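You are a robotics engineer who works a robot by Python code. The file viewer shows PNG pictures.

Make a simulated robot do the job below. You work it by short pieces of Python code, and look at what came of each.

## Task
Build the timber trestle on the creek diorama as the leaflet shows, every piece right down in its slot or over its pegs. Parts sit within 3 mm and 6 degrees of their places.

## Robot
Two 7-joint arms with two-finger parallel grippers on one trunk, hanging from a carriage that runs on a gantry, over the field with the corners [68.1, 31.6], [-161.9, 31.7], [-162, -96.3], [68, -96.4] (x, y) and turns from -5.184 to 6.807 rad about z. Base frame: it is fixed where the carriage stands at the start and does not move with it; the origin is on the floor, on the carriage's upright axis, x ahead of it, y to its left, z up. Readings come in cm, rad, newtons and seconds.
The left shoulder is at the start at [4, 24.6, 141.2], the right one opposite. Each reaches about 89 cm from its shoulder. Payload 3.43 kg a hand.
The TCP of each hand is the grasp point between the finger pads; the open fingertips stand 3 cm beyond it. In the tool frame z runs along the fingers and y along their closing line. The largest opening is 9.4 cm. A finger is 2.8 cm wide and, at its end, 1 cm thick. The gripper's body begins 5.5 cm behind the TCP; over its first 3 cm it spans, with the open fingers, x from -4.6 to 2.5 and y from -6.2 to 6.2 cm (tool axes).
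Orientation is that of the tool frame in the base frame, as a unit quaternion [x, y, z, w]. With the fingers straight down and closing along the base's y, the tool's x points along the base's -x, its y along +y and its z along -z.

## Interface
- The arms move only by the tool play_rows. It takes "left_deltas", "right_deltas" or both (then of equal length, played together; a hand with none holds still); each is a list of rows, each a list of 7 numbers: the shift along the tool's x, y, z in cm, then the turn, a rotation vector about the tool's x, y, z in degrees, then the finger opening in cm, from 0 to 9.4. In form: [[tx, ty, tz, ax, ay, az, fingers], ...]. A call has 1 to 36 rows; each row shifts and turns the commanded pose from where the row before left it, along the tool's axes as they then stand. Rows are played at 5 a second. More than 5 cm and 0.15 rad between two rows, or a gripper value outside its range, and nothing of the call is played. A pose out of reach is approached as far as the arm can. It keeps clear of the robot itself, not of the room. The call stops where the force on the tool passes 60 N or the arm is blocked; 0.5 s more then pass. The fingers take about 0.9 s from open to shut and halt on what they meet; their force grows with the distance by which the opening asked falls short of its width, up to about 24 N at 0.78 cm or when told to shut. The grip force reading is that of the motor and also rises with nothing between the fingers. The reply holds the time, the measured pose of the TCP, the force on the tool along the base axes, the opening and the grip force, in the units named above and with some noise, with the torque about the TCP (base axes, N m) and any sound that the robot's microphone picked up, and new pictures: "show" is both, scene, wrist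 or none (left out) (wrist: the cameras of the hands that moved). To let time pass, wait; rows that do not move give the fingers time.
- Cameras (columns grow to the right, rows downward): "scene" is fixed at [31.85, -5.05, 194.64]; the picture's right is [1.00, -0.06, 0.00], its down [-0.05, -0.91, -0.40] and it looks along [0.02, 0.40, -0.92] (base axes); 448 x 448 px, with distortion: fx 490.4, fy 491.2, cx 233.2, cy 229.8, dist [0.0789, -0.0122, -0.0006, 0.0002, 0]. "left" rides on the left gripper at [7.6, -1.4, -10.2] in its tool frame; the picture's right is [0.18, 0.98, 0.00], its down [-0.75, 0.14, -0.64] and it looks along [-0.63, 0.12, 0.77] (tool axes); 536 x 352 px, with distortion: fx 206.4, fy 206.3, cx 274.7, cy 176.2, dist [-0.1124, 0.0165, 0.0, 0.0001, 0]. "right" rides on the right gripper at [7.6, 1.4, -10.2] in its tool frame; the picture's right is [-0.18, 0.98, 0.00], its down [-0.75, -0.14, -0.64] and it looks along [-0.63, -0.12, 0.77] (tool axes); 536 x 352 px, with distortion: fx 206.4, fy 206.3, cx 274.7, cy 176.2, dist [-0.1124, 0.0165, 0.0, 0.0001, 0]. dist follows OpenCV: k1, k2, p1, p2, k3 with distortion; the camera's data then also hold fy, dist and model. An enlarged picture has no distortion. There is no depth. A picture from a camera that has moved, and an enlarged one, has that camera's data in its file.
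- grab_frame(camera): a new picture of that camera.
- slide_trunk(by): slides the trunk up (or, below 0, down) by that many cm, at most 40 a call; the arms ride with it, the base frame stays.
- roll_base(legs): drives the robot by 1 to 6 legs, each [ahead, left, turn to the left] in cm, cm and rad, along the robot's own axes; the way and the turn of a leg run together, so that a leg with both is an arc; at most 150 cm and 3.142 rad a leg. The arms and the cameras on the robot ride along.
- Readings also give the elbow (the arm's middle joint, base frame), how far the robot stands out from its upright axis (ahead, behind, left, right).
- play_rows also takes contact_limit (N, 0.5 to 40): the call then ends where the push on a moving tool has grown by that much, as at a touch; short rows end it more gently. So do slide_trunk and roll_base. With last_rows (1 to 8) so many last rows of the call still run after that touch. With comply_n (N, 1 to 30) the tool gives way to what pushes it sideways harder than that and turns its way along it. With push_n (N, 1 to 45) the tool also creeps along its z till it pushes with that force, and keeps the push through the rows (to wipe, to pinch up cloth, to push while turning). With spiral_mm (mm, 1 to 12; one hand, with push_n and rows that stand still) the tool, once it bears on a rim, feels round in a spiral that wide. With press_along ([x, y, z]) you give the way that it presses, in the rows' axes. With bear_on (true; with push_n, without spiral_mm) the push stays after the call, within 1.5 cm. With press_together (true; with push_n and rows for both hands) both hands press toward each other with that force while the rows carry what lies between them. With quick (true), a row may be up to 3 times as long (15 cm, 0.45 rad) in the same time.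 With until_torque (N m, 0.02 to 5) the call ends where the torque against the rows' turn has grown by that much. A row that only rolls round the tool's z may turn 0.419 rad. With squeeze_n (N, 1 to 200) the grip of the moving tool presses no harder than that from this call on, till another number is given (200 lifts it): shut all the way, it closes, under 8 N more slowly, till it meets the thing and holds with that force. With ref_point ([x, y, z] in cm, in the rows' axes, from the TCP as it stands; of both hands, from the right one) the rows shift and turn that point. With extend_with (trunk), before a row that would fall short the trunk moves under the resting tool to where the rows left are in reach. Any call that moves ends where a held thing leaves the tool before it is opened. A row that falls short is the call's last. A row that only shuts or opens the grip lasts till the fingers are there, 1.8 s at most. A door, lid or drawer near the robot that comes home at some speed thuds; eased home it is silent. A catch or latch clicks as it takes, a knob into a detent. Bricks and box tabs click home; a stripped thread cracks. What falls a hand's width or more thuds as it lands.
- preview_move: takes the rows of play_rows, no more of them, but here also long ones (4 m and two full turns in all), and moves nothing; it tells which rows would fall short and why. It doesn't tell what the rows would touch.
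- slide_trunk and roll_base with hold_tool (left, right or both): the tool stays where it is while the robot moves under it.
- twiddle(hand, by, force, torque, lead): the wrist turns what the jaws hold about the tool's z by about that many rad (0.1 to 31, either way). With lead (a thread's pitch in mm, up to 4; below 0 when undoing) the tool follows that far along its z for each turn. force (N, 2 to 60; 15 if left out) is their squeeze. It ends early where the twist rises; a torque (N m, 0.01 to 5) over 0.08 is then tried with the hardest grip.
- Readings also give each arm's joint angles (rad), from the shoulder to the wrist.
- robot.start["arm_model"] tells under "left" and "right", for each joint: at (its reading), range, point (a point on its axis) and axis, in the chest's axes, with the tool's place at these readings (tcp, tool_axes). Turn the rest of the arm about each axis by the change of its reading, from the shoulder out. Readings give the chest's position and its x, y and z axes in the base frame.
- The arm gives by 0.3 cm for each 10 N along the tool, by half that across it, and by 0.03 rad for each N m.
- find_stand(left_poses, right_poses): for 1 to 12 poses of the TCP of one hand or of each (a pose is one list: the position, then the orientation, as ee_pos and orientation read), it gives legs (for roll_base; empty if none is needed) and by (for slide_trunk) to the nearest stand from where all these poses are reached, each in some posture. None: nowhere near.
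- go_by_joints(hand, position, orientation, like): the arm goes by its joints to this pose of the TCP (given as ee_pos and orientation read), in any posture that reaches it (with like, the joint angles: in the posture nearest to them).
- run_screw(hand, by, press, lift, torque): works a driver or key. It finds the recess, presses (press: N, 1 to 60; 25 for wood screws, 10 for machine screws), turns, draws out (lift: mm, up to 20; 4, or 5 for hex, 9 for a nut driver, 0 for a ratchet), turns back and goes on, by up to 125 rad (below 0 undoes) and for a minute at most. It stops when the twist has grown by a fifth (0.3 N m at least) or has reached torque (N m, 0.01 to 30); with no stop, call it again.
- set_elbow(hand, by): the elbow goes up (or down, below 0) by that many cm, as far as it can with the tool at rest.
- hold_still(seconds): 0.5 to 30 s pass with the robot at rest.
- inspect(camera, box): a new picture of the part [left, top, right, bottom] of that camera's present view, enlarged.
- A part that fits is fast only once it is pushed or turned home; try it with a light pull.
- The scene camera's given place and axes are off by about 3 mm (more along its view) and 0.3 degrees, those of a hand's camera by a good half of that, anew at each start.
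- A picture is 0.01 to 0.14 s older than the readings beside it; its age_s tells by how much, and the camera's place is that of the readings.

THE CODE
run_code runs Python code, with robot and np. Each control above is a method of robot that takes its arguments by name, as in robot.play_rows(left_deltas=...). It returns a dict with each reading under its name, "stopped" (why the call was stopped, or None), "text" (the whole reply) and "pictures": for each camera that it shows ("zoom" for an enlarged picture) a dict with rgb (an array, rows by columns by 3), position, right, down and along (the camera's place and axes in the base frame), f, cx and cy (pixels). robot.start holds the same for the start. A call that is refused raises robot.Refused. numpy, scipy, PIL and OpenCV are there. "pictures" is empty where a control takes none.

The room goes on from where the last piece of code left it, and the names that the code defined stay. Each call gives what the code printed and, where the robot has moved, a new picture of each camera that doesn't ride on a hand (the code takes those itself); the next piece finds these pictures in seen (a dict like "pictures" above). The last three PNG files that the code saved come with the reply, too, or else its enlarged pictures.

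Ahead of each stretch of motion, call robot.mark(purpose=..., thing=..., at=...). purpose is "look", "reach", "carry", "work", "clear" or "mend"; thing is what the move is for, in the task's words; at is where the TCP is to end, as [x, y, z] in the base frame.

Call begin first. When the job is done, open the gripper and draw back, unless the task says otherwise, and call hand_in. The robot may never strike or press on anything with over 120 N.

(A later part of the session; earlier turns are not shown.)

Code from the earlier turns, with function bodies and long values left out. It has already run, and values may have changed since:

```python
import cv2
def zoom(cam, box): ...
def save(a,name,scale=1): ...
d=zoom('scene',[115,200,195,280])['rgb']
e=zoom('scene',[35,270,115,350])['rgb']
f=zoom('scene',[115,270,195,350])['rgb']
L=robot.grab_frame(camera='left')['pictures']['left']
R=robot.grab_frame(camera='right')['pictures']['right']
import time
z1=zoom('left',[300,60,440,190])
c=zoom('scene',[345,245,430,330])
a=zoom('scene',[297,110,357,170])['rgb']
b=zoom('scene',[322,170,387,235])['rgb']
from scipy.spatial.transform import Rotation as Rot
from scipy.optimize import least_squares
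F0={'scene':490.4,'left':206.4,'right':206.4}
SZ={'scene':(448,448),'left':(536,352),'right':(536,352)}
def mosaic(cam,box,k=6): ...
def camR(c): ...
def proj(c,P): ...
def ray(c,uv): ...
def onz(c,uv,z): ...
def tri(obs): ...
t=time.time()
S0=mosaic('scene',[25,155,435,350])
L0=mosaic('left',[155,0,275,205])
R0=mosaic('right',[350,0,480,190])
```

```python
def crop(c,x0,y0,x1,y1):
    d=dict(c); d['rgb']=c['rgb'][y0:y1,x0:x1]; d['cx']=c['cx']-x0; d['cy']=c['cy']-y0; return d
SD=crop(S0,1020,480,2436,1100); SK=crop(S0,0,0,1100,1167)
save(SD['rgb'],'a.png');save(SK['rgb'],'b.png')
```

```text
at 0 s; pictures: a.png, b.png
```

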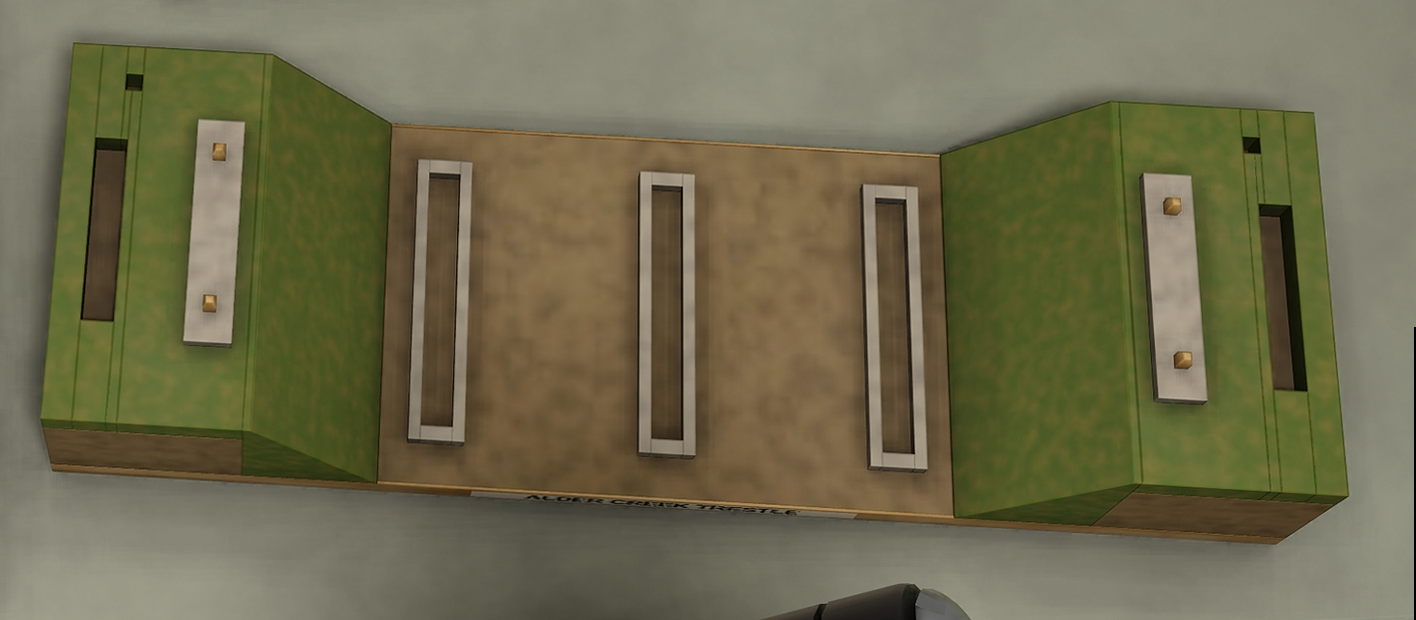

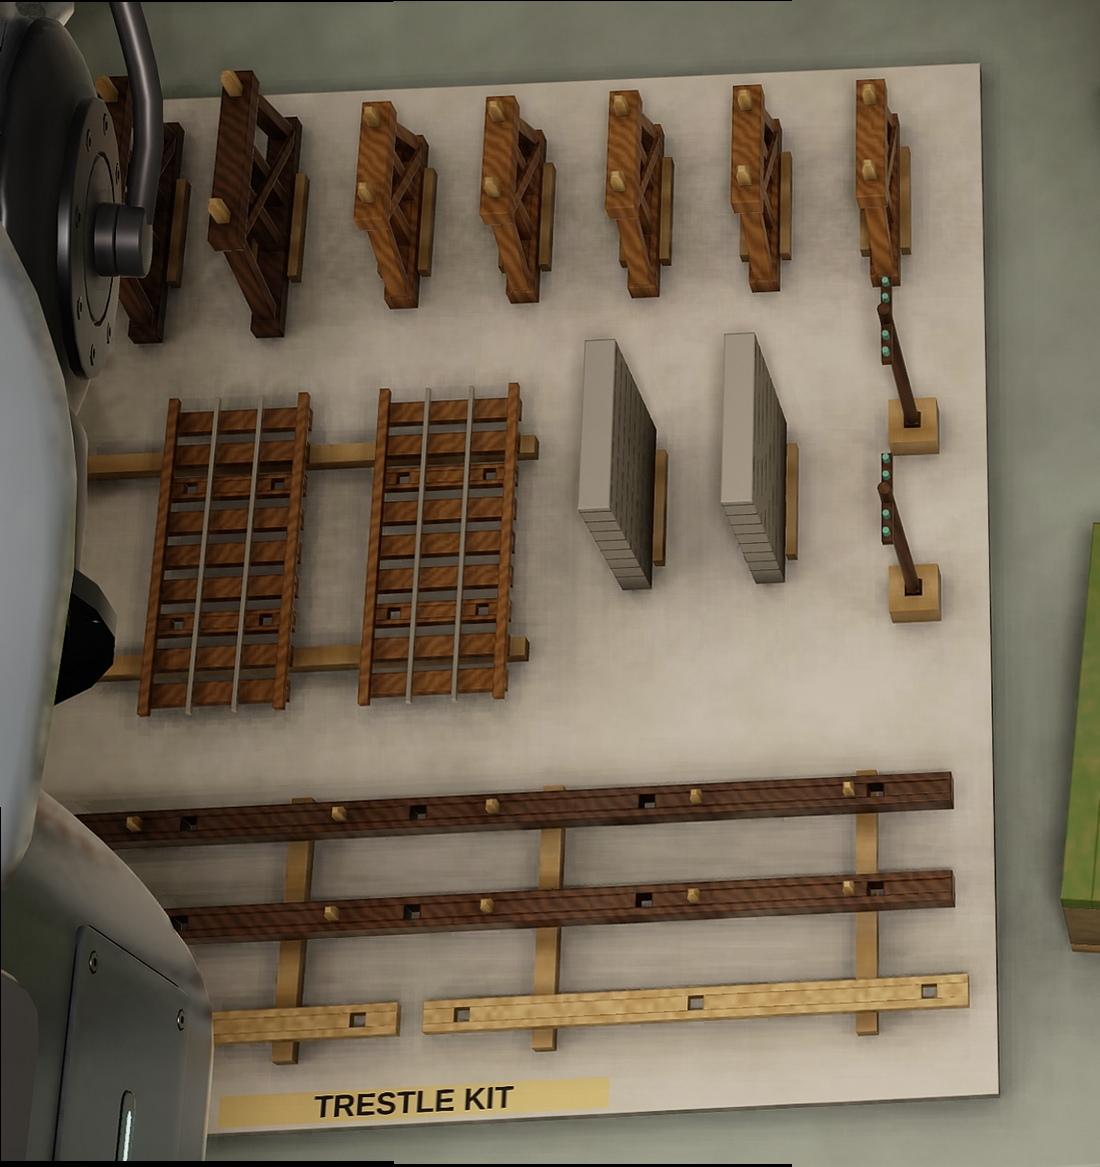

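```python
pts={
'bankL_far_out':[(SD,(74,43)),(L0,(768,278))],
'bankL_near_out':[(SD,(41,418)),(L0,(143,46))],
'bankL_far_in':[(SD,(273,54)),(L0,(703,596))],
'bankL_near_in':[(SD,(251,431)),(L0,(162,423))],
'wallL_far_out':[(SD,(95,138)),(L0,(610,281))],
'wallL_near_out':[(SD,(81,319)),(L0,(313,172))],
'wallL_near_in':[(SD,(113,321)),(L0,(313,234))],
'wallL_far_in':[(SD,(127,139)),(L0,(603,338))],
'pad_far_out':[(SD,(198,120)),(L0,(611,463))],
'pad_near_out':[(SD,(183,341)),(L0,(273,350))],
'pad_near_in':[(SD,(231,344)),(L0,(273,428))],
'pad_far_in':[(SD,(245,122)),(L0,(601,534))],
's1_farL':[(SD,(418,159)),(L0,(641,709)),(R0,(899,112))],
's1_farR':[(SD,(472,162)),(L0,(629,768)),(R0,(845,233))],
's1_nearL':[(SD,(408,438)),(L0,(306,611)),(R0,(394,161))],
's1_nearR':[(SD,(464,441)),(L0,(305,673)),(R0,(364,278))],
's2_farL':[(SD,(640,171)),(L0,(601,926)),(R0,(703,547))],
's2_farR':[(SD,(694,174)),(L0,(591,974)),(R0,(666,633))],
's2_nearL':[(SD,(639,452)),(L0,(302,850)),(R0,(283,581))],
's2_nearR':[(SD,(695,455)),(R0,(263,665))],
's3_farL':[(SD,(863,184)),(L0,(569,1100)),(R0,(563,860))],
's3_farR':[(SD,(917,187)),(L0,(561,1140)),(R0,(536,924))],
's3_nearL':[(SD,(871,466)),(R0,(204,884))],
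's3_nearR':[(SD,(927,469)),(R0,(189,948))],
'bankR_far_in':[(SD,(1112,101)),(R0,(623,1174))],
}
for k,v in pts.items():
    P,e=tri(v);print(k,P,np.round(e,2))
```

```text
bankL_far_out [28.358 38.311 88.646] [0.55 0.55]
bankL_near_out [26.642 23.521 88.747] [0.44 0.44]
bankL_far_in [36.159 37.474 88.125] [0.5 0.5]
bankL_near_in [34.373 22.564 88.479] [0.42 0.42]
wallL_far_out [29.079 34.357 88.621] [0.47 0.47]
wallL_near_out [28.251 27.178 88.768] [0.46 0.46]
wallL_near_in [29.46  27.041 88.689] [0.44 0.44]
wallL_far_in [30.31  34.244 88.569] [0.46 0.46]
pad_far_out [33.065 34.681 88.903] [0.48 0.48]
pad_near_out [32.037 25.956 89.128] [0.44 0.44]
pad_near_in [33.824 25.737 89.069] [0.43 0.43]
pad_far_in [34.875 34.498 88.824] [0.48 0.48]
s1_farL [42.007 35.13  81.731] [0.5  0.48 0.06]
s1_farR [44.202 34.844 81.795] [0.49 0.45 0.07]
s1_nearL [40.683 23.524 81.881] [0.45 0.4  0.06]
s1_nearR [42.855 23.282 81.863] [0.45 0.44 0.04]
s2_farL [51.021 34.115 81.647] [0.46 0.46 0.1 ]
s2_farR [53.206 33.818 81.784] [0.43 0.42 0.11]
s2_nearL [49.666 22.471 81.857] [0.4  0.37 0.03]
s2_nearR [52.318 22.758 80.718] [0.09 0.09]
s3_farL [60.049 33.083 81.605] [0.4  0.45 0.16]
s3_farR [62.216 32.794 81.765] [0.36 0.39 0.16]
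s3_nearL [59.188 21.914 80.764] [0.09 0.09]
s3_nearR [61.273 21.544 81.207] [0.06 0.06]
bankR_far_in [68.881 34.07  87.854] [0.21 0.21]
at 0 s; pictures: none, as the robot has not moved
```

```python
def Rz(a): c,s=np.cos(a),np.sin(a); return np.array([[c,-s,0],[s,c,0],[0,0,1]])
def corr(c,e):
    # e: 3 shift (cm), 3 rot (deg), in the camera's own axes
    R=camR(c); d=dict(c); d['position']=np.asarray(c['position'])+R@e[:3]
    R2=R@Rot.from_rotvec(np.radians(e[3:6])).as_matrix()
    d['right'],d['down'],d['along']=R2.T; return d
names=dict(x=51.4,y=28.3,z=81.7,yaw=-0.113,p=9.1,sw=1.1,sl=5.85,bo=24.2,bi=16.4,bw=7.5,bz=6.8,wi=22.1,wo=23.3,wl=3.6,pc=18.3,pw=0.9,pl=4.4,pz=7.2)
def dpts(q):
    o={}
    for s,n in((-1,'L'),(1,'R')):
        for t,m in((1,'far'),(-1,'near')):
            o[f'bank{n}_{m}_out']=(s*q['bo'],t*q['bw'],q['bz']); o[f'bank{n}_{m}_in']=(s*q['bi'],t*q['bw'],q['bz'])
            o[f'wall{n}_{m}_out']=(s*q['wo'],t*q['wl'],q['bz']); o[f'wall{n}_{m}_in']=(s*q['wi'],t*q['wl'],q['bz'])
            nn='' if n=='L' else 'R'
            o[f'pad{nn}_{m}_out']=(s*(q['pc']+q['pw']),t*q['pl'],q['pz']); o[f'pad{nn}_{m}_in']=(s*(q['pc']-q['pw']),t*q['pl'],q['pz'])
            for i in(1,2,3): o[f's{i}_{m}{n}']=((i-2)*q['p']+s*q['sw'],t*q['sl'],0)
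    return {k:Rz(q['yaw'])@np.array(v)+[q['x'],q['y'],q['z']] for k,v in o.items()}
pts.update({'bankR_far_out':[(SD,(1314,112))],'bankR_near_out':[(SD,(1348,496))],'bankR_near_in':[(SD,(1134,484))],
'wallR_far_in':[(SD,(1259,204))],'wallR_far_out':[(SD,(1292,206))],'wallR_near_out':[(SD,(1307,391))],'wallR_near_in':[(SD,(1274,389))],
'padR_far_in':[(SD,(1144,173)),(R0,(526,1212))],'padR_far_out':[(SD,(1191,175)),(R0,(504,1255))],'padR_near_out':[(SD,(1207,401))],'padR_near_in':[(SD,(1158,398))]})
keys=list(names)
def res(v,show=False):
    q=dict(zip(keys,v)); E={'scene':v[-18:-12],'left':v[-12:-6],'right':v[-6:]}; D=dpts(q); r=[]
    cc={id(c):corr(c,E[c['cam']]) for c in(SD,L0,R0)}
    for k,ob in pts.items():
        for c,uv in ob:
            d=proj(cc[id(c)],D[k])-uv; r+=list(d/0.8)
            if show and np.abs(d).max()>1.3: print(k,c['cam'],d)
    r+=list(E['scene']/[.3,.3,.6,.3,.3,.3])+list(E['left']/.17)+list(E['right']/.17)
    return np.array(r)
s=least_squares(res,np.r_[list(names.values()),np.zeros(18)],loss='soft_l1')
sd=np.sqrt(np.diag(np.linalg.inv(s.jac.T@s.jac)))
print({k:(round(a,3),round(b,3)) for k,a,b in zip(keys,s.x,sd)});print(s.x[-18:].reshape(3,6));print(sd[-18:].reshape(3,6)); print(np.std(res(s.x,True)))
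Q=dict(zip(keys,s.x));CE={'scene':s.x[-18:-12],'left':s.x[-12:-6],'right':s.x[-6:]}
for i in range(4):
    r=robot.grab_frame(camera='left'); print({k:v for k,v in r.items() if k not in('pictures',)}, r['pictures']['left']['position'])
```

```text
{'x': (np.float64(51.24), np.float64(0.194)), 'y': (np.float64(28.07), np.float64(0.16)), 'z': (np.float64(81.691), np.float64(0.348)), 'yaw': (np.float64(-0.111), np.float64(0.003)), 'p': (np.float64(9.052), np.float64(0.061)), 'sw': (np.float64(1.104), np.float64(0.009)), 'sl': (np.float64(5.827), np.float64(0.038)), 'bo': (np.float64(24.147), np.float64(0.159)), 'bi': (np.float64(16.295), np.float64(0.108)), 'bw': (np.float64(7.529), np.float64(0.05)), 'bz': (np.float64(6.38), np.float64(0.06)), 'wi': (np.float64(21.714), np.float64(0.143)), 'wo': (np.float64(22.956), np.float64(0.151)), 'wl': (np.float64(3.655), np.float64(0.025)), 'pc': (np.float64(18.114), np.float64(0.119)), 'pw': (np.float64(0.907), np.float64(0.01)), 'pl': (np.float64(4.422), np.float64(0.03)), 'pz': (np.float64(6.978), np.float64(0.064))}
[[ 0.    -0.357 -0.507 -0.37  -0.366 -0.456]
 [-0.085  0.057  0.111 -0.106  0.129  0.078]
 [-0.02  -0.127 -0.061  0.062 -0.192 -0.044]]
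[[0.212 0.274 0.491 0.12  0.11  0.137]
 [0.186 0.148 0.153 0.101 0.126 0.134]
 [0.155 0.165 0.152 0.09  0.166 0.128]]
bankL_far_out left [-0.375  1.822]
wallL_far_in left [-0.707 -1.317]
s2_farL left [-0.534  1.576]
s2_nearL left [ 0.733 -1.326]
s3_farL left [-0.114  1.795]
s3_nearL right [0.358 1.385]
bankR_far_in scene [-1.81   0.057]
0.7479138048540244
{'stopped': None, 'text': 'taken', 'taken': ''} [ 25.33  40.35 127.85]
{'stopped': None, 'text': 'taken', 'taken': ''} [ 25.33  40.35 127.85]
{'stopped': None, 'text': 'taken', 'taken': ''} [ 25.33  40.35 127.85]
{'stopped': None, 'text': 'taken', 'taken': ''} [ 25.33  40.35 127.85]
at 0 s; pictures: none, as the robot has not moved
```

```python
def res2(v):
    q=dict(zip(keys,v)); return np.r_[res(v),(q['p']-9)/.02,(q['pc']-18)/.04,(q['bo']-24)/.05]
s=least_squares(res2,s.x,loss='soft_l1')
Q=dict(zip(keys,s.x));CE={'scene':s.x[-18:-12],'left':s.x[-12:-6],'right':s.x[-6:]}
print({k:round(float(a),3) for k,a in Q.items()},CE)
def C(c): return corr(c,CE[c['cam']])
def toD(P): return (np.asarray(P)-[Q['x'],Q['y'],0])@Rz(Q['yaw'])
def vert(c,top,bot,zb=None,zt=None):
    if zb is not None: B=onz(c,bot,zb); d=ray(c,top)
    else: B=onz(c,top,zt); d=ray(c,bot)
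    t=np.dot(B[:2]-c['position'][:2],d[:2])/np.dot(d[:2],d[:2]); return B,c['position']+t*d
print('table',vert(C(SD),(1348,496),(1277,543),zt=Q['z']+Q['bz']))
print('table',vert(C(SD),(41,418),(52,471),zt=Q['z']+Q['bz']))
print('creek',toD(tri([(C(SD),(391,124)),(C(L0),(696,688)),(C(R0),(980,41))])[0]),toD(tri([(C(SD),(378,483)),(C(L0),(262,556)),(C(R0),(326,106))])[0]))
print('slot in',[toD(onz(C(R0),u,Q['z'])) for u in[(412,184),(395,251),(862,141),(834,208)]])
print('slot floor',toD(tri([(C(SD),(432,178)),(C(R0),(841,143))])[0]))
print('pole hole',[toD(onz(C(L0),u,Q['z']+Q['bz'])) for u in[(681,354),(705,362),(701,391),(677,383)]])
print('pole hole',[toD(onz(C(SD),u,Q['z']+Q['bz'])) for u in[(126,73),(143,90),(1243,137),(1260,153)]])
print('peg',toD(tri([(C(SD),(219,148)),(C(L0),(549,487))])[0]),toD(tri([(C(SD),(209,301)),(C(L0),(316,411))])[0]))
print('wall floor',toD(tri([(C(SD),(127,152)),(C(L0),(603,326))])[0]))
K=C(SK)
print('tray',onz(K,(980,63),80.3),onz(K,(999,1094),80.3),onz(K,(207,1133),80.3))
print('wall',vert(K,(610,511),(651,588),zb=80.3),vert(K,(579,512),(622,589),zb=80.3))
for k,u in dict(g1=(462,1015),g2=(696,1002),g3=(929,991),g0=(358,1020),s1=(188,824),s2=(418,812),s3=(647,801),s4=(876,790)).items(): print(k,onz(K,u,82))
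save(np.hstack([cv2.resize(SK['rgb'][50:350,190:450],None,fx=3,fy=3,interpolation=cv2.INTER_CUBIC),cv2.resize(SK['rgb'][340:640,790:990],None,fx=3,fy=3,interpolation=cv2.INTER_CUBIC)]),'a.png')
z=zoom('left',[340,0,430,58]);save(z['rgb'],'b.png',2)
```

```text
{'x': 51.127, 'y': 28.004, 'z': 81.968, 'yaw': -0.111, 'p': 8.999, 'sw': 1.098, 'sl': 5.794, 'bo': 24.006, 'bi': 16.201, 'bw': 7.486, 'bz': 6.341, 'wi': 21.588, 'wo': 22.823, 'wl': 3.634, 'pc': 18.009, 'pw': 0.901, 'pl': 4.396, 'pz': 6.935} {'scene': array([ 0.004, -0.303, -0.111, -0.363, -0.371, -0.456]), 'left': array([-0.213,  0.067,  0.113, -0.108,  0.116,  0.062]), 'right': array([ 0.026, -0.147, -0.105,  0.069, -0.163, -0.027])}
table (array([74.12 , 17.903, 88.309]), array([74.124, 17.895, 80.383]))
table (array([26.466, 23.222, 88.309]), array([26.43 , 23.215, 80.116]))
creek [-11.217   7.529  81.218] [-11.197  -7.458  81.289]
slot in [array([-9.636, -5.225, 81.968]), array([-8.378, -5.195, 81.968]), array([-9.626,  5.23 , 81.968]), array([-8.411,  5.264, 81.968])]
slot floor [-9.552  5.186 81.406]
pole hole [array([-21.819,   5.679,  88.309]), array([-21.831,   6.321,  88.309]), array([-21.167,   6.354,  88.309]), array([-21.157,   5.704,  88.309])]
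pole hole [array([-21.845,   6.356,  88.309]), array([-21.136,   5.691,  88.309]), array([21.206,  6.31 , 88.309]), array([21.806,  5.693, 88.309])]
peg [-18.026   2.989  89.692] [-18.021  -3.047  89.716]
wall floor [-21.658   3.476  87.255]
tray [23.425 63.832 80.3  ] [23.459 17.696 80.3  ] [-7.078 17.733 80.3  ]
wall (array([ 9.382, 39.348, 80.3  ]), array([ 9.371, 39.342, 88.835])) (array([ 8.179, 39.364, 80.3  ]), array([ 8.169, 39.359, 88.841]))
g1 [ 2.937 21.436 82.   ]
g2 [11.949 21.488 82.   ]
g3 [20.948 21.464 82.   ]
g0 [-1.061 21.443 82.   ]
s1 [-8.327 29.62  82.   ]
s2 [ 0.752 29.653 82.   ]
s3 [ 9.819 29.647 82.   ]
s4 [18.909 29.642 82.   ]
at 0 s; pictures: a.png, b.png
```

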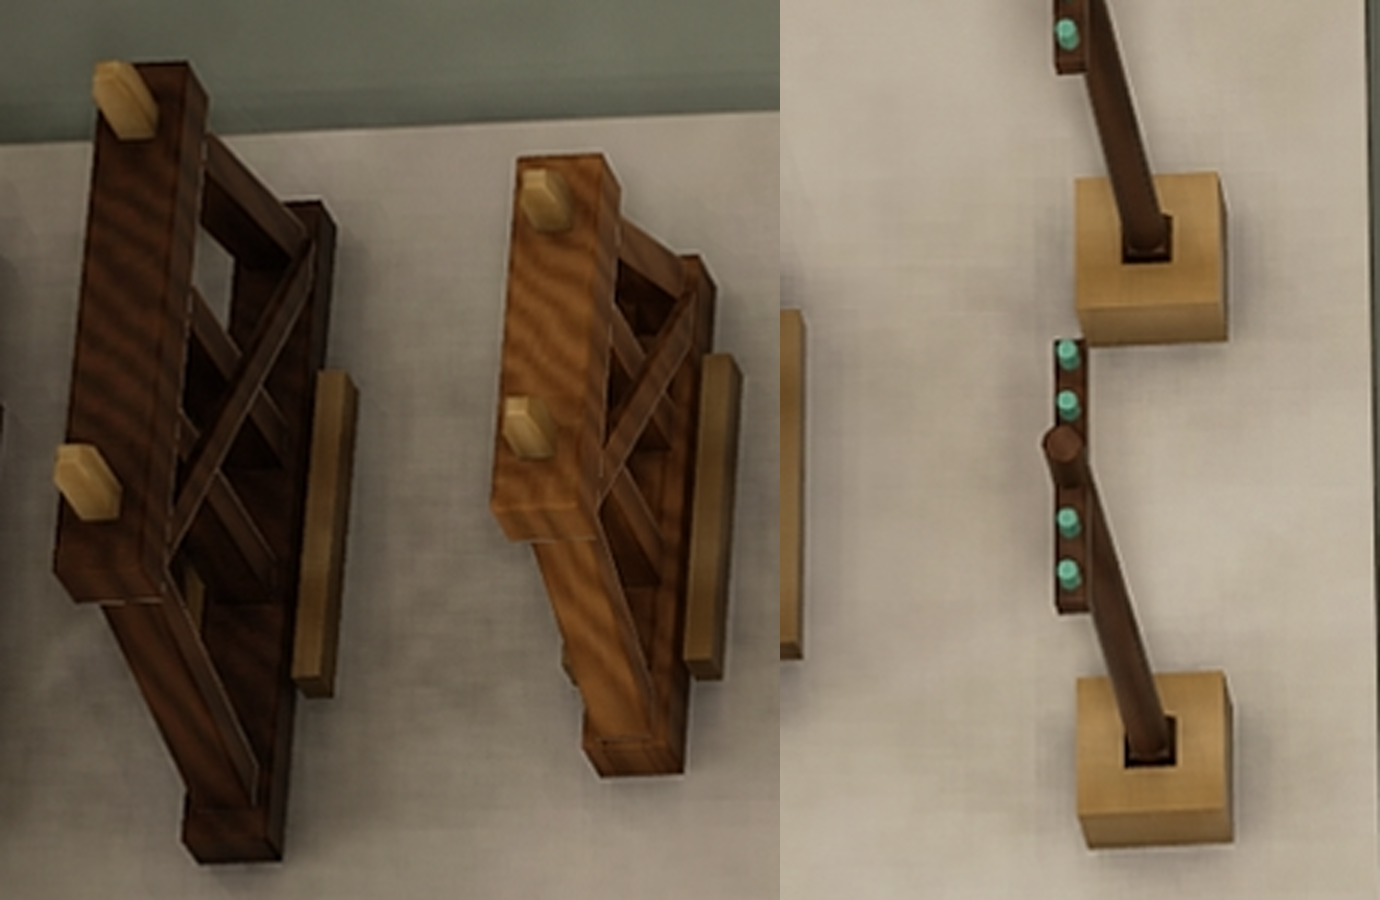

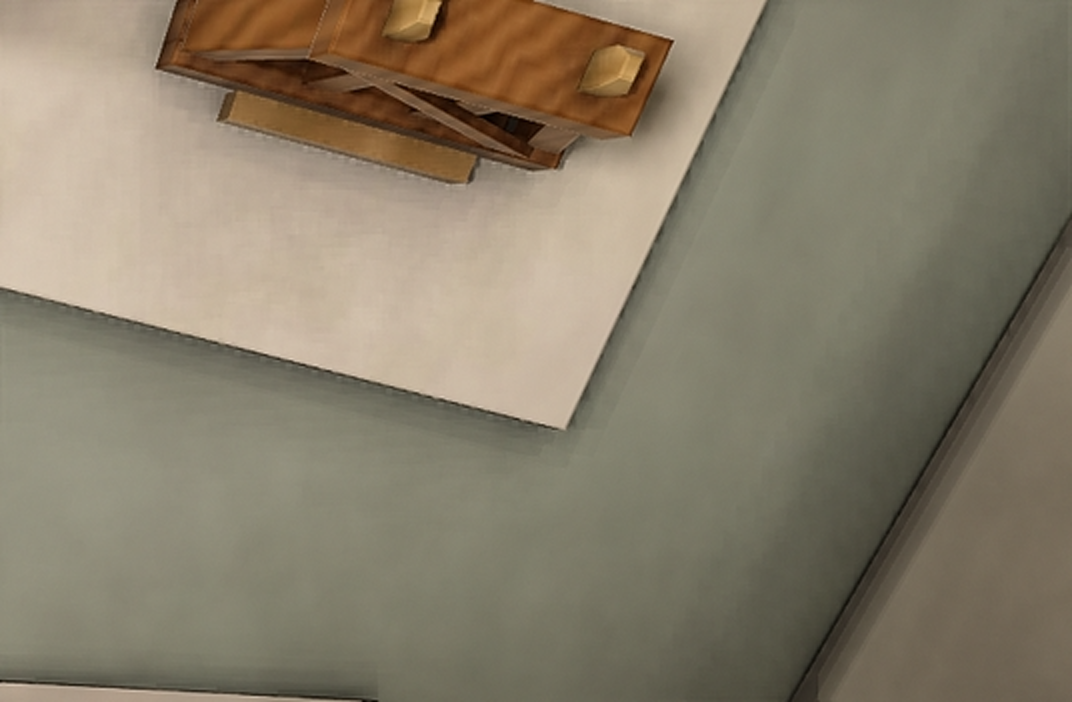

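```python
zt=80.4
def u3(u,o=(190,50)): return (np.array(u)+.5)/3-.5+o
def solve_h(c,u1,u2,ymid):
    from scipy.optimize import brentq
    f=lambda z:(onz(c,u1,z)[1]+onz(c,u2,z)[1])/2-ymid
    z=brentq(f,70,110); return onz(c,u1,z),onz(c,u2,z)
a=onz(K,u3((199,863)),zt);b=onz(K,u3((282,861)),zt);c=onz(K,u3((336,226)),zt);print('low sill',a,b,c, vert(K,u3((266,822)),u3((282,861)),zb=zt)[1])
ym=(b[1]+c[1])/2
print('cap',solve_h(K,u3((139,565)),u3((188,62)),ym),'pegs',solve_h(K,u3((68,456)),u3((107,72)),ym))
a=onz(K,u3((600,776)),zt);b=onz(K,u3((683,773)),zt);c=onz(K,u3((715,286)),zt);print('up sill',a,b,c, vert(K,u3((668,735)),u3((683,773)),zb=zt)[1])
ym=(b[1]+c[1])/2
print('cap',solve_h(K,u3((577,497)),u3((602,154)),ym),'pegs',solve_h(K,u3((517,407)),u3((536,179)),ym))
for u in [(147,343),(268,337),(403,307),(524,302),(645,297),(765,291),(886,285)]: print(onz(K,u,zt))
print('walls',[onz(K,u,88.9) for u in [(585,340),(615,339),(579,512),(610,511),(725,334),(754,333),(721,503),(752,502)]])
print('deck',[onz(K,u,82.4) for u in [(380,390),(518,383),(358,701),(503,694),(170,400),(308,393),(138,712),(284,705)]])
print('deck holes',[onz(K,u,82.1) for u in [(403,477),(490,474),(393,613),(483,609)]])
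print('stringer pegs',[onz(K,u,82.9) for u in [(131,822),(336,812),(489,804),(695,795),(848,787)]])
print('stringer end',[onz(K,u,82.4) for u in [(951,772),(952,803),(952,870),(953,902)]])
print('girt',[onz(K,u,81.9) for u in [(424,1000),(422,1031),(968,973),(969,1005)]])
o=(790-780/3,340)
for bs,tp in (((1150,740),(1063,443)),):
    print('pole',onz(K,u3(bs,o),81.4),vert(K,u3(tp,o),u3(bs,o),zb=81.4)[1],vert(K,u3((1072,470),o),u3(bs,o),zb=81.4)[1],onz(K,u3((1147,238),o),81.4))
print(vert(K,u3((1080,812),o),u3((1087,848),o),zb=zt))
print(onz(K,u3((1071,340),o),91.5),onz(K,u3((1072,600),o),91.5))
```

```text
low sill [-7.941 51.727 80.4  ] [-6.752 51.698 80.4  ] [-6.768 62.136 80.4  ] [-6.647 51.77  81.531]
cap (array([-6.758, 52.939, 87.233]), array([-6.743, 60.895, 87.233])) pegs (array([-7.358, 53.905, 88.647]), array([-7.346, 59.929, 88.647]))
up sill [-2.273 52.828 80.4  ] [-1.079 52.816 80.4  ] [-1.089 60.83  80.4  ] [-1.002 52.86  81.54 ]
cap (array([-1.052, 54.095, 86.484]), array([-1.055, 59.55 , 86.484])) pegs (array([-1.678, 55.02 , 87.445]), array([-1.658, 58.625, 87.445]))
[-12.611  51.695  80.4  ]
[-7.426 51.717 80.4  ]
[-1.7   52.863 80.4  ]
[ 3.523 52.838 80.4  ]
[ 8.752 52.812 80.4  ]
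[13.944 52.837 80.4  ]
[19.188 52.86  80.4  ]
walls [array([ 8.136, 46.741, 88.9  ]), array([ 9.329, 46.724, 88.9  ]), array([ 8.182, 39.334, 88.9  ]), array([ 9.385, 39.315, 88.9  ]), array([13.707, 46.722, 88.9  ]), array([14.862, 46.707, 88.9  ]), array([13.69 , 39.432, 88.9  ]), array([14.895, 39.413, 88.9  ])]
deck [array([-1.838, 48.012, 82.4  ]), array([ 3.94 , 48.041, 82.4  ]), array([-1.824, 34.28 , 82.4  ]), array([ 3.982, 34.282, 82.4  ]), array([-10.614,  47.998,  82.4  ]), array([-4.851, 48.027, 82.4  ]), array([-10.612,  34.261,  82.4  ]), array([-4.782, 34.261, 82.4  ])]
deck holes [array([-0.712, 44.114, 82.1  ]), array([ 2.897, 44.066, 82.1  ]), array([-0.745, 38.097, 82.1  ]), array([ 2.914, 38.085, 82.1  ])]
stringer pegs [array([-10.254,  29.54 ,  82.9  ]), array([-2.226, 29.541, 82.9  ]), array([ 3.777, 29.564, 82.9  ]), array([11.88 , 29.523, 82.9  ]), array([17.908, 29.546, 82.9  ])]
stringer end [array([21.934, 30.112, 82.4  ]), array([21.959, 28.834, 82.4  ]), array([21.928, 26.114, 82.4  ]), array([21.952, 24.83 , 82.4  ])]
girt [array([ 1.41 , 22.119, 81.9  ]), array([ 1.405, 20.914, 81.9  ]), array([22.457, 22.117, 81.9  ]), array([22.479, 20.863, 81.9  ])]
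pole [20.373 38.45  81.4  ] [20.379 38.452 92.035] [20.391 38.455 91.13 ] [20.378 45.99  81.4  ]
(array([19.395, 37.287, 80.4  ]), array([19.452, 37.304, 81.785]))
[20.424 40.094 91.5  ] [20.427 36.53  91.5  ]
at 0 s; pictures: none, as the robot has not moved
```

```python
AM=robot.start['arm_model']
def fk(side,q,full=False):
    m=AM[side]; R=np.eye(3); t=np.zeros(3); P=[];A=[]
    for i in range(7):
        p=R@np.array(m['point'][i])+t; a=R@np.array(m['axis'][i]); a/=np.linalg.norm(a); P.append(p);A.append(a)
        Ri=Rot.from_rotvec(a*(q[i]-m['at'][i])).as_matrix(); R=Ri@R; t=Ri@(t-p)+p
    p=R@np.array(m['tcp'])+t; Rt=R@np.array(m['tool_axes']).T
    return (p,Rt,np.array(P),np.array(A)) if full else (p,Rt)
R00=np.diag([-1.,1,-1])
def Ry_(psi): return Rz(np.radians(psi))@R00
def ik(side,p,R,q0,it=60,cen=0.15):
    rg=np.array(AM[side]['range']); mid=rg.mean(1); hw=(rg[:,1]-rg[:,0])/2; q=np.array(q0,float)
    for k in range(it):
        pp,RR,P,A=fk(side,q,True)
        e=np.r_[(p-pp)/30,Rot.from_matrix(R@RR.T).as_rotvec()]
        J=np.vstack([np.cross(A,pp-P).T/30,A.T]); Ji=J.T@np.linalg.inv(J@J.T+1e-3*np.eye(6))
        g=-((q-mid)/hw)**5/hw*(cen if k<it-8 else 0)
        dq=Ji@e+(np.eye(7)-Ji@J)@g; dq*=min(1,0.4/np.abs(dq).max()); q=np.clip(q+dq,rg[:,0],rg[:,1])
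    pp,RR=fk(side,q); err=np.linalg.norm(p-pp)+30*np.linalg.norm(Rot.from_matrix(R@RR.T).as_rotvec())
    return q,err,np.min(np.minimum(q-rg[:,0],rg[:,1]-q))
def toW(p): return Rz(Q['yaw'])@np.asarray(p,float)+[Q['x'],Q['y'],0]
dy=np.degrees(Q['yaw'])
def tasks(pa,pb):
    return [((-17.8,57,88),pa),((19.2,57,88),pa),((20.4,38.4,93),pa),((-10,21.5,84),pb),((12,21.5,84),pb),((-16.5,41,85),pa),((-16.5,41,105),pa),
     (toW((-9,0,89)),pa+dy),(toW((9,0,89)),pa+dy),(toW((22.2,0,97)),pa+dy),(toW((21.5,6,108)),pa+dy),(toW((0,0,91)),pb+dy),(toW((14,0,99)),pb+dy),(toW((-14,0,105)),pb+dy)]
def evalstand(side,bx,by,h,cz,pa,pb,show=False):
    out=[]; q0=np.array(AM[side]['at']); 
    for p,psi in tasks(pa,pb):
        pc=Rz(-h)@(np.array(p)-[bx,by,cz]); Rc=Rz(-h)@Ry_(psi); best=None
        for s0 in ([0.3,1.2,0,1.6,-0.5,0,0],[1.2,0.6,-0.8,1.6,-0.5,0,0]):
            s0=np.array(s0,float)
            q,e,m=ik(side,pc,Rc,s0,40)
            if e>0.3:
                s0[6]=2.5*(-np.sign(q[6])); q,e,m=ik(side,pc,Rc,s0,40)
            sc=m if e<0.3 else -e
            if best is None or sc>best[0]: best=(sc,q)
        out.append(best[0])
        if show: print(np.round(p),psi,round(best[0],2),best[1])
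    return np.array(out)
t=time.time()
print(evalstand('left',12,0,0,135,90,180,True));print(time.time()-t)
print(evalstand('right',0,5,1.2,135,90,0,True))
```

```text
[-18.  57.  88.] 90 0.0 [-1.152  0.05   1.435  1.337 -1.36  -0.381  1.376]
[19. 57. 88.] 90 0.16 [ 0.186 -0.157  1.749  1.987 -0.603 -1.846  0.408]
[20. 38. 93.] 90 -1.28 [-1.152  0.631  0.667  2.506 -1.463 -0.713 -3.002]
[-10.  22.  84.] 180 0.15 [-0.692  0.85  -1.79   1.975  1.32  -0.687 -2.54 ]
[12. 22. 84.] 180 0.17 [ 0.305  1.026 -2.228  2.347  0.816 -1.204 -2.018]
[-16.  41.  85.] 90 -40.75 [ 1.208  2.566 -2.566  2.042 -0.016 -0.088  1.972]
[-16.  41. 105.] 90 -35.54 [ 0.996  2.566 -2.051  2.513 -1.083 -0.092 -3.002]
[42. 29. 89.] 83.6416994653413 0.38 [ 1.271  1.082 -1.946  2.137 -1.078 -0.45  -2.285]
[60. 27. 89.] 83.6416994653413 0.36 [ 1.557  0.663 -2.203  1.586 -0.931 -0.02  -2.332]
[73. 26. 97.] 83.6416994653413 0.21 [ 1.709  0.352 -2.358  1.121 -0.931  0.419 -2.396]
[ 73.  32. 108.] 83.6416994653413 0.16 [ 1.798  0.545 -2.072  1.129 -1.305  0.336 -2.673]
[51. 28. 91.] 173.6416994653413 0.25 [ 1.259  0.955 -1.746  1.911 -1.218 -0.309 -0.766]
[65. 26. 99.] 173.6416994653413 0.24 [ 1.62   0.676 -1.951  1.516 -1.224  0.057 -0.839]
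[ 37.  30. 105.] 173.6416994653413 -7.93 [-0.622  2.331  0.192  2.513 -0.767 -0.116 -0.366]
[  0.      0.161  -1.284   0.146   0.166 -40.747 -35.537   0.376   0.363   0.208   0.161   0.248   0.242  -7.926]
0.3332853317260742
[-18.  57.  88.] 90 -52.92 [ 1.261 -0.401 -2.566  0.313 -0.452  0.86  -2.94 ]
[19. 57. 88.] 90 0.22 [ 0.777 -0.183 -0.401  0.717 -1.139 -1.401  1.174]
[20. 38. 93.] 90 0.21 [ 1.409  0.36  -1.874  1.827 -1.258 -0.236  2.653]
[-10.  22.  84.] 0 0.3 [ 0.022 -0.037 -1.414  1.664  0.12  -1.705  2.495]
[12. 22. 84.] 0 0.35 [-0.25   0.351 -0.902  2.089  0.139 -1.661  2.01 ]
[-16.  41.  85.] 90 -39.64 [ 1.349 -0.401 -2.354  1.005 -0.956  0.174 -3.002]
[-16.  41. 105.] 90 -25.08 [ 1.915 -0.401 -1.941  1.28  -1.064  0.419 -3.002]
[42. 29. 89.] 83.6416994653413 0.18 [ 0.948  1.029 -1.415  1.888 -1.288 -0.412  2.085]
[60. 27. 89.] 83.6416994653413 0.21 [ 0.792  1.17  -1.127  1.487 -1.255 -0.252  1.521]
[73. 26. 97.] 83.6416994653413 0.06 [ 1.091  1.181 -1.216  1.07  -1.405 -0.11   1.159]
[ 73.  32. 108.] 83.6416994653413 0.0 [ 1.733  1.048 -1.887  1.009 -1.465  0.162  1.267]
[51. 28. 91.] -6.358300534658698 0.28 [ 1.631  1.099 -2.239  1.823 -0.966 -0.118 -2.724]
[65. 26. 99.] -6.358300534658698 0.24 [-0.882  2.289  0.01   1.65  -0.548  0.365 -2.763]
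[ 37.  30. 105.] -6.358300534658698 0.25 [ 1.946  0.929 -2.154  2.261 -1.218 -0.001 -2.135]
[-52.925   0.218   0.208   0.302   0.346 -39.64  -25.081   0.179   0.211   0.061   0.002   0.278   0.239   0.248]
at 0 s; pictures: none, as the robot has not moved
```

```python
def rodr(a,th):
    K=np.zeros(a.shape[:-1]+(3,3));K[...,0,1]=-a[...,2];K[...,0,2]=a[...,1];K[...,1,0]=a[...,2];K[...,1,2]=-a[...,0];K[...,2,0]=-a[...,1];K[...,2,1]=a[...,0]
    return np.eye(3)+np.sin(th)[...,None,None]*K+(1-np.cos(th))[...,None,None]*(K@K)
def fkb(side,q):
    m=AM[side];N=len(q);R=np.tile(np.eye(3),(N,1,1));t=np.zeros((N,3));P=[];A=[]
    for i in range(7):
        ax=np.array(m['axis'][i]);ax=ax/np.linalg.norm(ax)
        p=R@np.array(m['point'][i])+t;a=R@ax;P.append(p);A.append(a)
        Ri=rodr(a,q[:,i]-m['at'][i]);R=Ri@R;t=np.einsum('nij,nj->ni',Ri,t-p)+p
    return R@np.array(m['tcp'])+t,R@np.array(m['tool_axes']).T,np.stack(P,1),np.stack(A,1)
# reach map for a vertical tool: roll joint left free, sample first five joints
def reachmap(side,N=6000000):
    rg=np.array(AM[side]['range']);best={}
    M=np.full((61,61,31),-1.0);J=np.zeros((61,61,31,7))
    for b in range(N//100000):
        q=np.random.uniform(rg[:,0],rg[:,1],(100000,7));q[:,4]=0;q[:,5]=0;q[:,6]=0
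        p,R,P,A=fkb(side,q)
        a5=A[:,4];a6=A[:,5];z=R[:,:,2];d=np.array([0,0,-1.])
        # a6' = a6 rotated about a5 must be horizontal
        w=np.cross(a5,a6);q5=np.arctan(-a6[:,2]/w[:,2])
        q[:,4]=q5;p,R,P,A=fkb(side,q);z=R[:,:,2];a6=A[:,5]
        q[:,5]=np.arctan2(np.einsum('ni,ni->n',np.cross(z,d),a6),z@d)
        p,R,P,A=fkb(side,q)
        m=np.minimum(q-rg[:,0],rg[:,1]-q)[:,:6].min(1)
        ok=(m>0)&(R[:,2,2]<-0.999)&(P[:,3,2]>p[:,2]+15)
        idx=np.round((p-[-90,-90,-90])/3).astype(int);ok&=(idx>=0).all(1)&(idx<M.shape).all(1)
        idx=idx[ok];m=m[ok];q=q[ok];o=np.argsort(m);idx=idx[o];m=m[o];q=q[o]
        up=m>M[tuple(idx.T)];M[tuple(idx[up].T)]=m[up];J[tuple(idx[up].T)]=q[up]
    return M,J
t=time.time();ML,JL=reachmap('left',3000000);print(time.time()-t)
import matplotlib;matplotlib.use('Agg');import matplotlib.pyplot as plt
fig,ax=plt.subplots(2,3,figsize=(16,11))
for a,z in zip(ax.flat,(-21,-30,-39,-48,-57,-66)):
    a.imshow(ML[:,:,(z+90)//3].T,origin='lower',extent=(-91.5,91.5,-91.5,91.5),vmin=0,vmax=.6);a.set_title(z);a.grid()
plt.tight_layout();plt.savefig('a.png',dpi=80)
```

```text
18.868509531021118
Traceback (most recent call last):
  File "code12", line 32, in <module>
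    import matplotlib;matplotlib.use('Agg');import matplotlib.pyplot as plt
    ^^^^^^^^^^^^^^^^^
ModuleNotFoundError: No module named 'matplotlib'
at 0 s; pictures: none, as the robot has not moved
```

```python
M2,J2=reachmap('left',6000000);up=M2>ML;ML[up]=M2[up];JL[up]=J2[up]
ims=[]
for z in (-21,-30,-39,-48,-57,-66):
    m=ML[:,:,(z+90)//3].T[::-1];im=cv2.applyColorMap(np.uint8(np.clip(m/.6,0,1)*255),cv2.COLORMAP_VIRIDIS)[...,::-1].copy();im[m<0]=0
    im=cv2.resize(im,None,fx=7,fy=7,interpolation=cv2.INTER_NEAREST)
    for k in range(0,61,10): cv2.line(im,(k*7+3,0),(k*7+3,427),(120,120,120));cv2.line(im,(0,k*7+3),(427,k*7+3),(120,120,120))
    cv2.putText(im,str(z),(5,20),0,.7,(255,255,255),2);ims.append(im)
save(np.vstack([np.hstack(ims[:3]),np.hstack(ims[3:])]),'a.png')
from scipy.ndimage import map_coordinates
TP=np.array([t_[0] for t_ in tasks(90,180)]+[(0,41,100),(20,35,105),(-10,30,100),(0,27,84),(-17.8,57,100)],float)
for side in('left','right'):
    out=[]
    for h in np.arange(-1,3.7,.15):
        for cz in (120,126,132,138,144):
            B=np.array([(x,y,cz) for x in range(-30,69,3) for y in range(-40,32,3)],float)
            pc=(TP[None]-B[:,None])@Rz(h)
            if side=='right': pc[...,1]*=-1
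            m=map_coordinates(ML,((pc+90)/3).reshape(-1,3).T,order=1,cval=-1).reshape(len(B),-1).min(1)
            i=m.argmax();out.append((round(m[i],2),round(h,2),*B[i]))
    out.sort(reverse=True);print(side);print(np.array(out[:14]))
```

```text
left
[[  0.35   0.35  18.   -19.   144.  ]
 [  0.35   0.2   15.   -19.   144.  ]
 [  0.34   0.35  18.   -22.   138.  ]
 [  0.34   0.2   15.   -22.   138.  ]
 [  0.34   0.05   9.   -19.   144.  ]
 [  0.33   0.5   21.   -16.   144.  ]
 [  0.32   0.05   9.   -22.   138.  ]
 [  0.31  -0.1    6.   -16.   144.  ]
 [  0.3    0.5   21.   -19.   138.  ]
 [  0.3    0.35  18.   -25.   132.  ]
 [  0.29   0.8   33.   -16.   138.  ]
 [  0.29   0.5   21.   -22.   132.  ]
 [  0.28   0.65  27.   -13.   144.  ]
 [  0.28   0.2   12.   -22.   132.  ]]
right
[[  0.36   2.3   -3.   -13.   144.  ]
 [  0.35   2.15  -6.   -10.   144.  ]
 [  0.34   2.3   -3.   -16.   138.  ]
 [  0.33   2.45   0.   -19.   138.  ]
 [  0.32   2.    -6.   -10.   138.  ]
 [  0.31   2.6    6.   -19.   138.  ]
 [  0.31   2.15  -3.   -16.   132.  ]
 [  0.31   2.    -6.    -7.   144.  ]
 [  0.3    2.45   0.   -13.   144.  ]
 [  0.3    2.3    0.   -19.   132.  ]
 [  0.3    1.85  -9.    -7.   138.  ]
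 [  0.29   1.7  -12.     2.   144.  ]
 [  0.28   2.45   3.   -19.   132.  ]
 [  0.27   2.75   9.   -19.   144.  ]]
at 0 s; pictures: a.png
```

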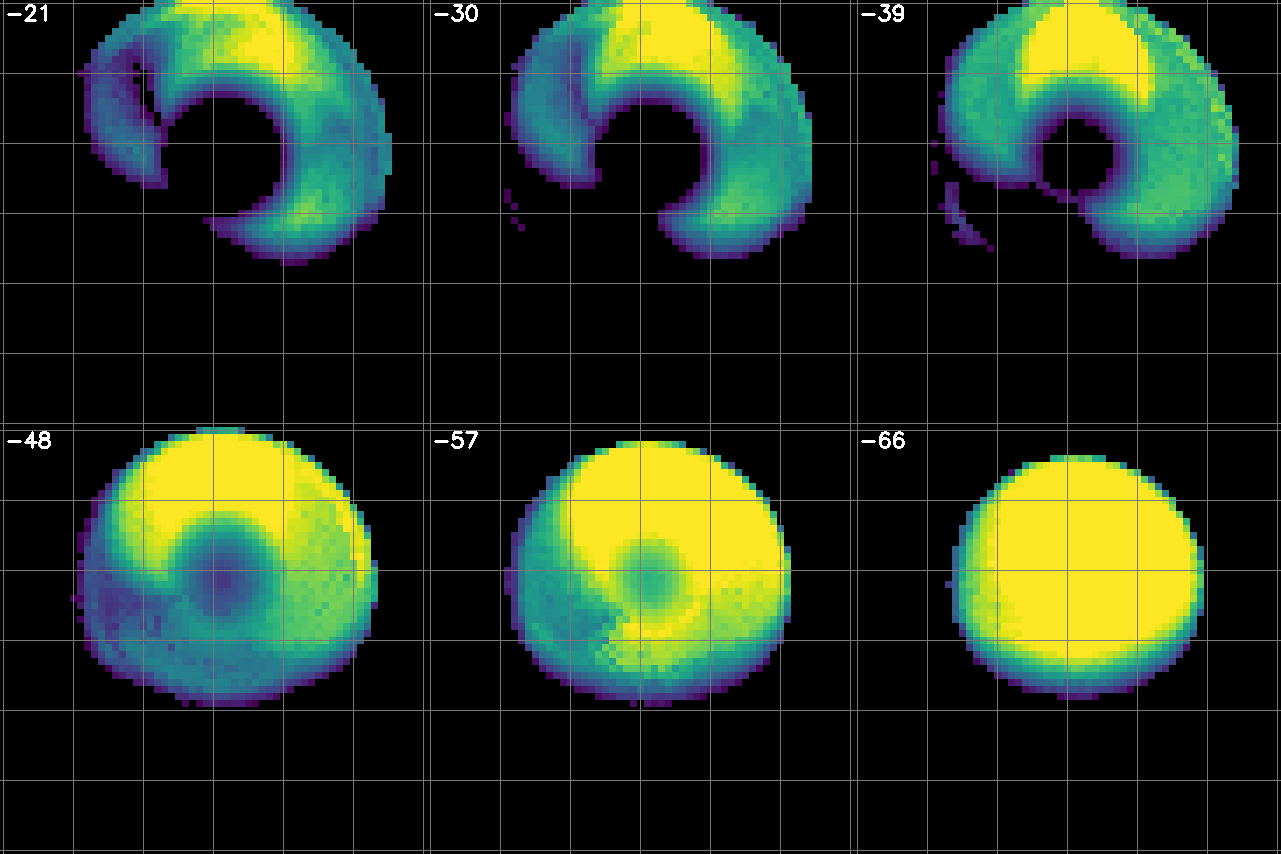

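```python
def track(side,stand,q,way,show=True):
    bx,by,h,cz=stand; q=np.array(q,float); worst=9
    for (p0,a0),(p1,a1) in zip(way[:-1],way[1:]):
        n=int(max(np.linalg.norm(np.subtract(p1,p0))/4,abs(a1-a0)/8,1))+1; me=0;mm=9
        for s in np.linspace(0,1,n)[1:]:
            p=np.array(p0)*(1-s)+np.array(p1)*s;a=a0*(1-s)+a1*s
            q,e,m=ik(side,Rz(-h)@(p-[bx,by,cz]),Rz(-h)@Ry_(a),q,14);me=max(me,e);mm=min(mm,m)
        el=Rz(h)@fk(side,q,True)[2][3]+[bx,by,cz]
        if show: print(np.round(p1),round(a1),'err',round(me,1),'marg',round(mm,2),q,'elbow',np.round(el))
    return q
st=(15,-19,.2,141.3)
for pa,pb in((90,180),(90,0),(-270,-180)):
    print(pa,pb)
    way=[((39.2,28.5,117.6),11.5),((-17.8,57,100),pa),((-17.8,57,88),pa),(toW((-9,0,98)),pa+dy),(toW((9,0,89)),pa+dy),((12,21.5,100),pb),((12,21.5,84),pb),(toW((0,0,92)),pb+dy),((-10,21.5,86),pb),((19,57,88),pa),(toW((22.2,0,97)),pa+dy),(toW((21.5,6,108)),pa+dy),((-16.5,41,85),pa),(toW((14,0,99)),pb+dy)]
    track('left',st,AM['left']['at'],way)
```

```text
90 180
[-18.  57. 100.] 90 err 0.0 marg 0.0 [ 1.261  2.053 -2.566  0.986 -0.39   0.694  2.265] elbow [ -6.  33. 143.]
[-18.  57.  88.] 90 err 32.3 marg 0.0 [ 2.059  2.066 -2.566  0.466 -0.69   0.716  1.874] elbow [ -3.  34. 132.]
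[42. 29. 98.] 84 err 11.0 marg 0.0 [ 1.09   1.305 -1.555  1.895 -1.178 -0.255  3.002] elbow [ 18.  39. 136.]
[60. 27. 89.] 84 err 9.0 marg 0.0 [ 0.802  0.622 -0.892  0.939 -1.303 -0.566  2.856] elbow [ 32.  28. 123.]
[ 12.  22. 100.] 180 err 7.2 marg 0.0 [-0.728 -0.385  0.677  2.513  0.909 -1.825  1.307] elbow [ -3.  -9. 116.]
[12. 22. 84.] 180 err 7.1 marg 0.0 [ 0.445 -0.401  1.833  2.003  1.15  -1.229 -0.001] elbow [ 29.  -2. 112.]
[51. 28. 92.] 174 err 2.8 marg 0.0 [ 1.497 -0.259  2.239  1.548  0.883 -0.056 -0.033] elbow [ 48.   6. 137.]
[-10.  22.  86.] 180 err 10.0 marg 0.0 [ 0.353  0.399  2.566  1.724  1.466 -1.064 -1.39 ] elbow [ 19.  22. 112.]
[19 57 88] 90 err 3.5 marg 0.0 [ 0.925  0.653  2.056  0.897  1.204 -0.35  -1.809] elbow [ 28.  32. 125.]
[73. 26. 97.] 84 err 0.0 marg 0.05 [ 1.381  0.085  2.514  0.357  0.918  0.734 -1.108] elbow [ 45.  17. 132.]
[ 73.  32. 108.] 84 err 0.0 marg 0.07 [ 1.602  0.152  2.497  0.48   1.049  0.811 -1.157] elbow [ 45.  19. 140.]
[-16.  41.  85.] 90 err 0.3 marg 0.0 [ 0.108  0.672  2.517  1.03   1.286 -0.941 -2.302] elbow [ 10.  28. 116.]
[65. 26. 99.] 174 err 0.0 marg 0.01 [ 1.653 -0.173  2.369  1.181  0.849  0.349  0.153] elbow [ 48.   9. 142.]
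90 0
[-18.  57. 100.] 90 err 0.0 marg 0.0 [ 1.261  2.053 -2.566  0.986 -0.39   0.694  2.265] elbow [ -6.  33. 143.]
[-18.  57.  88.] 90 err 32.3 marg 0.0 [ 2.059  2.066 -2.566  0.466 -0.69   0.716  1.874] elbow [ -3.  34. 132.]
[42. 29. 98.] 84 err 11.0 marg 0.0 [ 1.09   1.305 -1.555  1.895 -1.178 -0.255  3.002] elbow [ 18.  39. 136.]
[60. 27. 89.] 84 err 9.0 marg 0.0 [ 0.802  0.622 -0.892  0.939 -1.303 -0.566  2.856] elbow [ 32.  28. 123.]
[ 12.  22. 100.] 0 err 1.0 marg 0.0 [ 0.095  1.952 -1.578  2.513 -0.105 -0.571  1.425] elbow [  7.  38. 151.]
[12. 22. 84.] 0 err 0.0 marg 0.09 [ 0.031  1.465 -1.563  2.061 -0.047 -0.596  1.396] elbow [  8.  39. 135.]
[51. 28. 92.] -6 err 0.0 marg 0.22 [ 0.85   0.979 -1.232  1.47  -1.243 -0.347  1.625] elbow [ 25.  35. 128.]
[-10.  22.  86.] 0 err 0.0 marg 0.28 [-0.365  1.379 -1.878  1.849  0.731 -0.391  1.114] elbow [  3.  37. 133.]
[19 57 88] 90 err 0.0 marg 0.3 [ 0.181  1.484 -1.174  1.112 -0.606  0.297  2.701] elbow [ 10.  39. 136.]
[73. 26. 97.] 84 err 0.0 marg 0.09 [ 1.139  0.227 -0.331  0.16  -0.957 -1.082  2.095] elbow [ 44.  19. 130.]
[ 73.  32. 108.] 84 err 0.0 marg 0.22 [ 1.208  0.318 -0.017  0.288 -1.143 -1.432  2.107] elbow [ 43.  22. 133.]
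[-16.  41.  85.] 90 err 9.3 marg 0.0 [-0.141  0.191  2.137  1.281 -0.319 -1.514 -0.437] elbow [  6.  14. 109.]
[65. 26. 99.] -6 err 0.0 marg 0.1 [ 0.514  0.062  0.272  1.27  -0.366 -1.796 -0.221] elbow [ 32.  13. 113.]
-270 -180
[-18.  57. 100.] -270 err 0.0 marg 0.17 [-0.64   1.366 -2.171  0.574  1.255  0.174 -2.522] elbow [  1.  37. 135.]
[-18.  57.  88.] -270 err 3.6 marg 0.0 [-0.706  1.015 -1.164  0.176  0.557  0.874 -3.002] elbow [ -3.  30. 125.]
[42. 29. 98.] -276 err 161.1 marg 0.0 [-1.152 -0.401 -2.566  0.035  1.466  0.202  3.002] elbow [-11. -14. 131.]
[60. 27. 89.] -276 err 152.5 marg 0.0 [-1.152 -0.401 -2.566  0.035  1.466  0.206  3.002] elbow [-11. -14. 131.]
[ 12.  22. 100.] -180 err 148.5 marg 0.0 [-1.152 -0.401 -2.566  0.035  1.466  0.145  3.002] elbow [-11. -14. 131.]
[12. 22. 84.] -180 err 135.1 marg 0.0 [-1.152 -0.401 -2.566  0.035  1.466  0.129  3.002] elbow [-11. -14. 131.]
[51. 28. 92.] -186 err 158.7 marg 0.0 [-1.152 -0.401 -2.566  0.035  1.466  0.187  3.002] elbow [-11. -14. 131.]
[-10.  22.  86.] -180 err 155.9 marg 0.0 [-1.152 -0.401 -2.566  0.035  1.466  0.076  3.002] elbow [-11. -14. 131.]
[19 57 88] -270 err 156.0 marg 0.0 [-1.152 -0.401 -2.566  0.035  1.466  0.208  3.002] elbow [-11. -14. 131.]
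[73. 26. 97.] -276 err 160.0 marg 0.0 [-1.152 -0.401 -2.566  0.035  1.466  0.212  3.002] elbow [-11. -14. 131.]
[ 73.  32. 108.] -276 err 163.2 marg 0.0 [-1.152 -0.401 -2.566  0.035  1.466  0.217  3.002] elbow [-11. -14. 131.]
[-16.  41.  85.] -270 err 160.6 marg 0.0 [-1.152 -0.401 -2.566  0.035  1.466  0.166  3.002] elbow [-11. -14. 131.]
[65. 26. 99.] -186 err 166.5 marg 0.0 [-1.152 -0.401 -2.566  0.035  1.466  0.197  3.002] elbow [-11. -14. 131.]
at 0 s; pictures: none, as the robot has not moved
```

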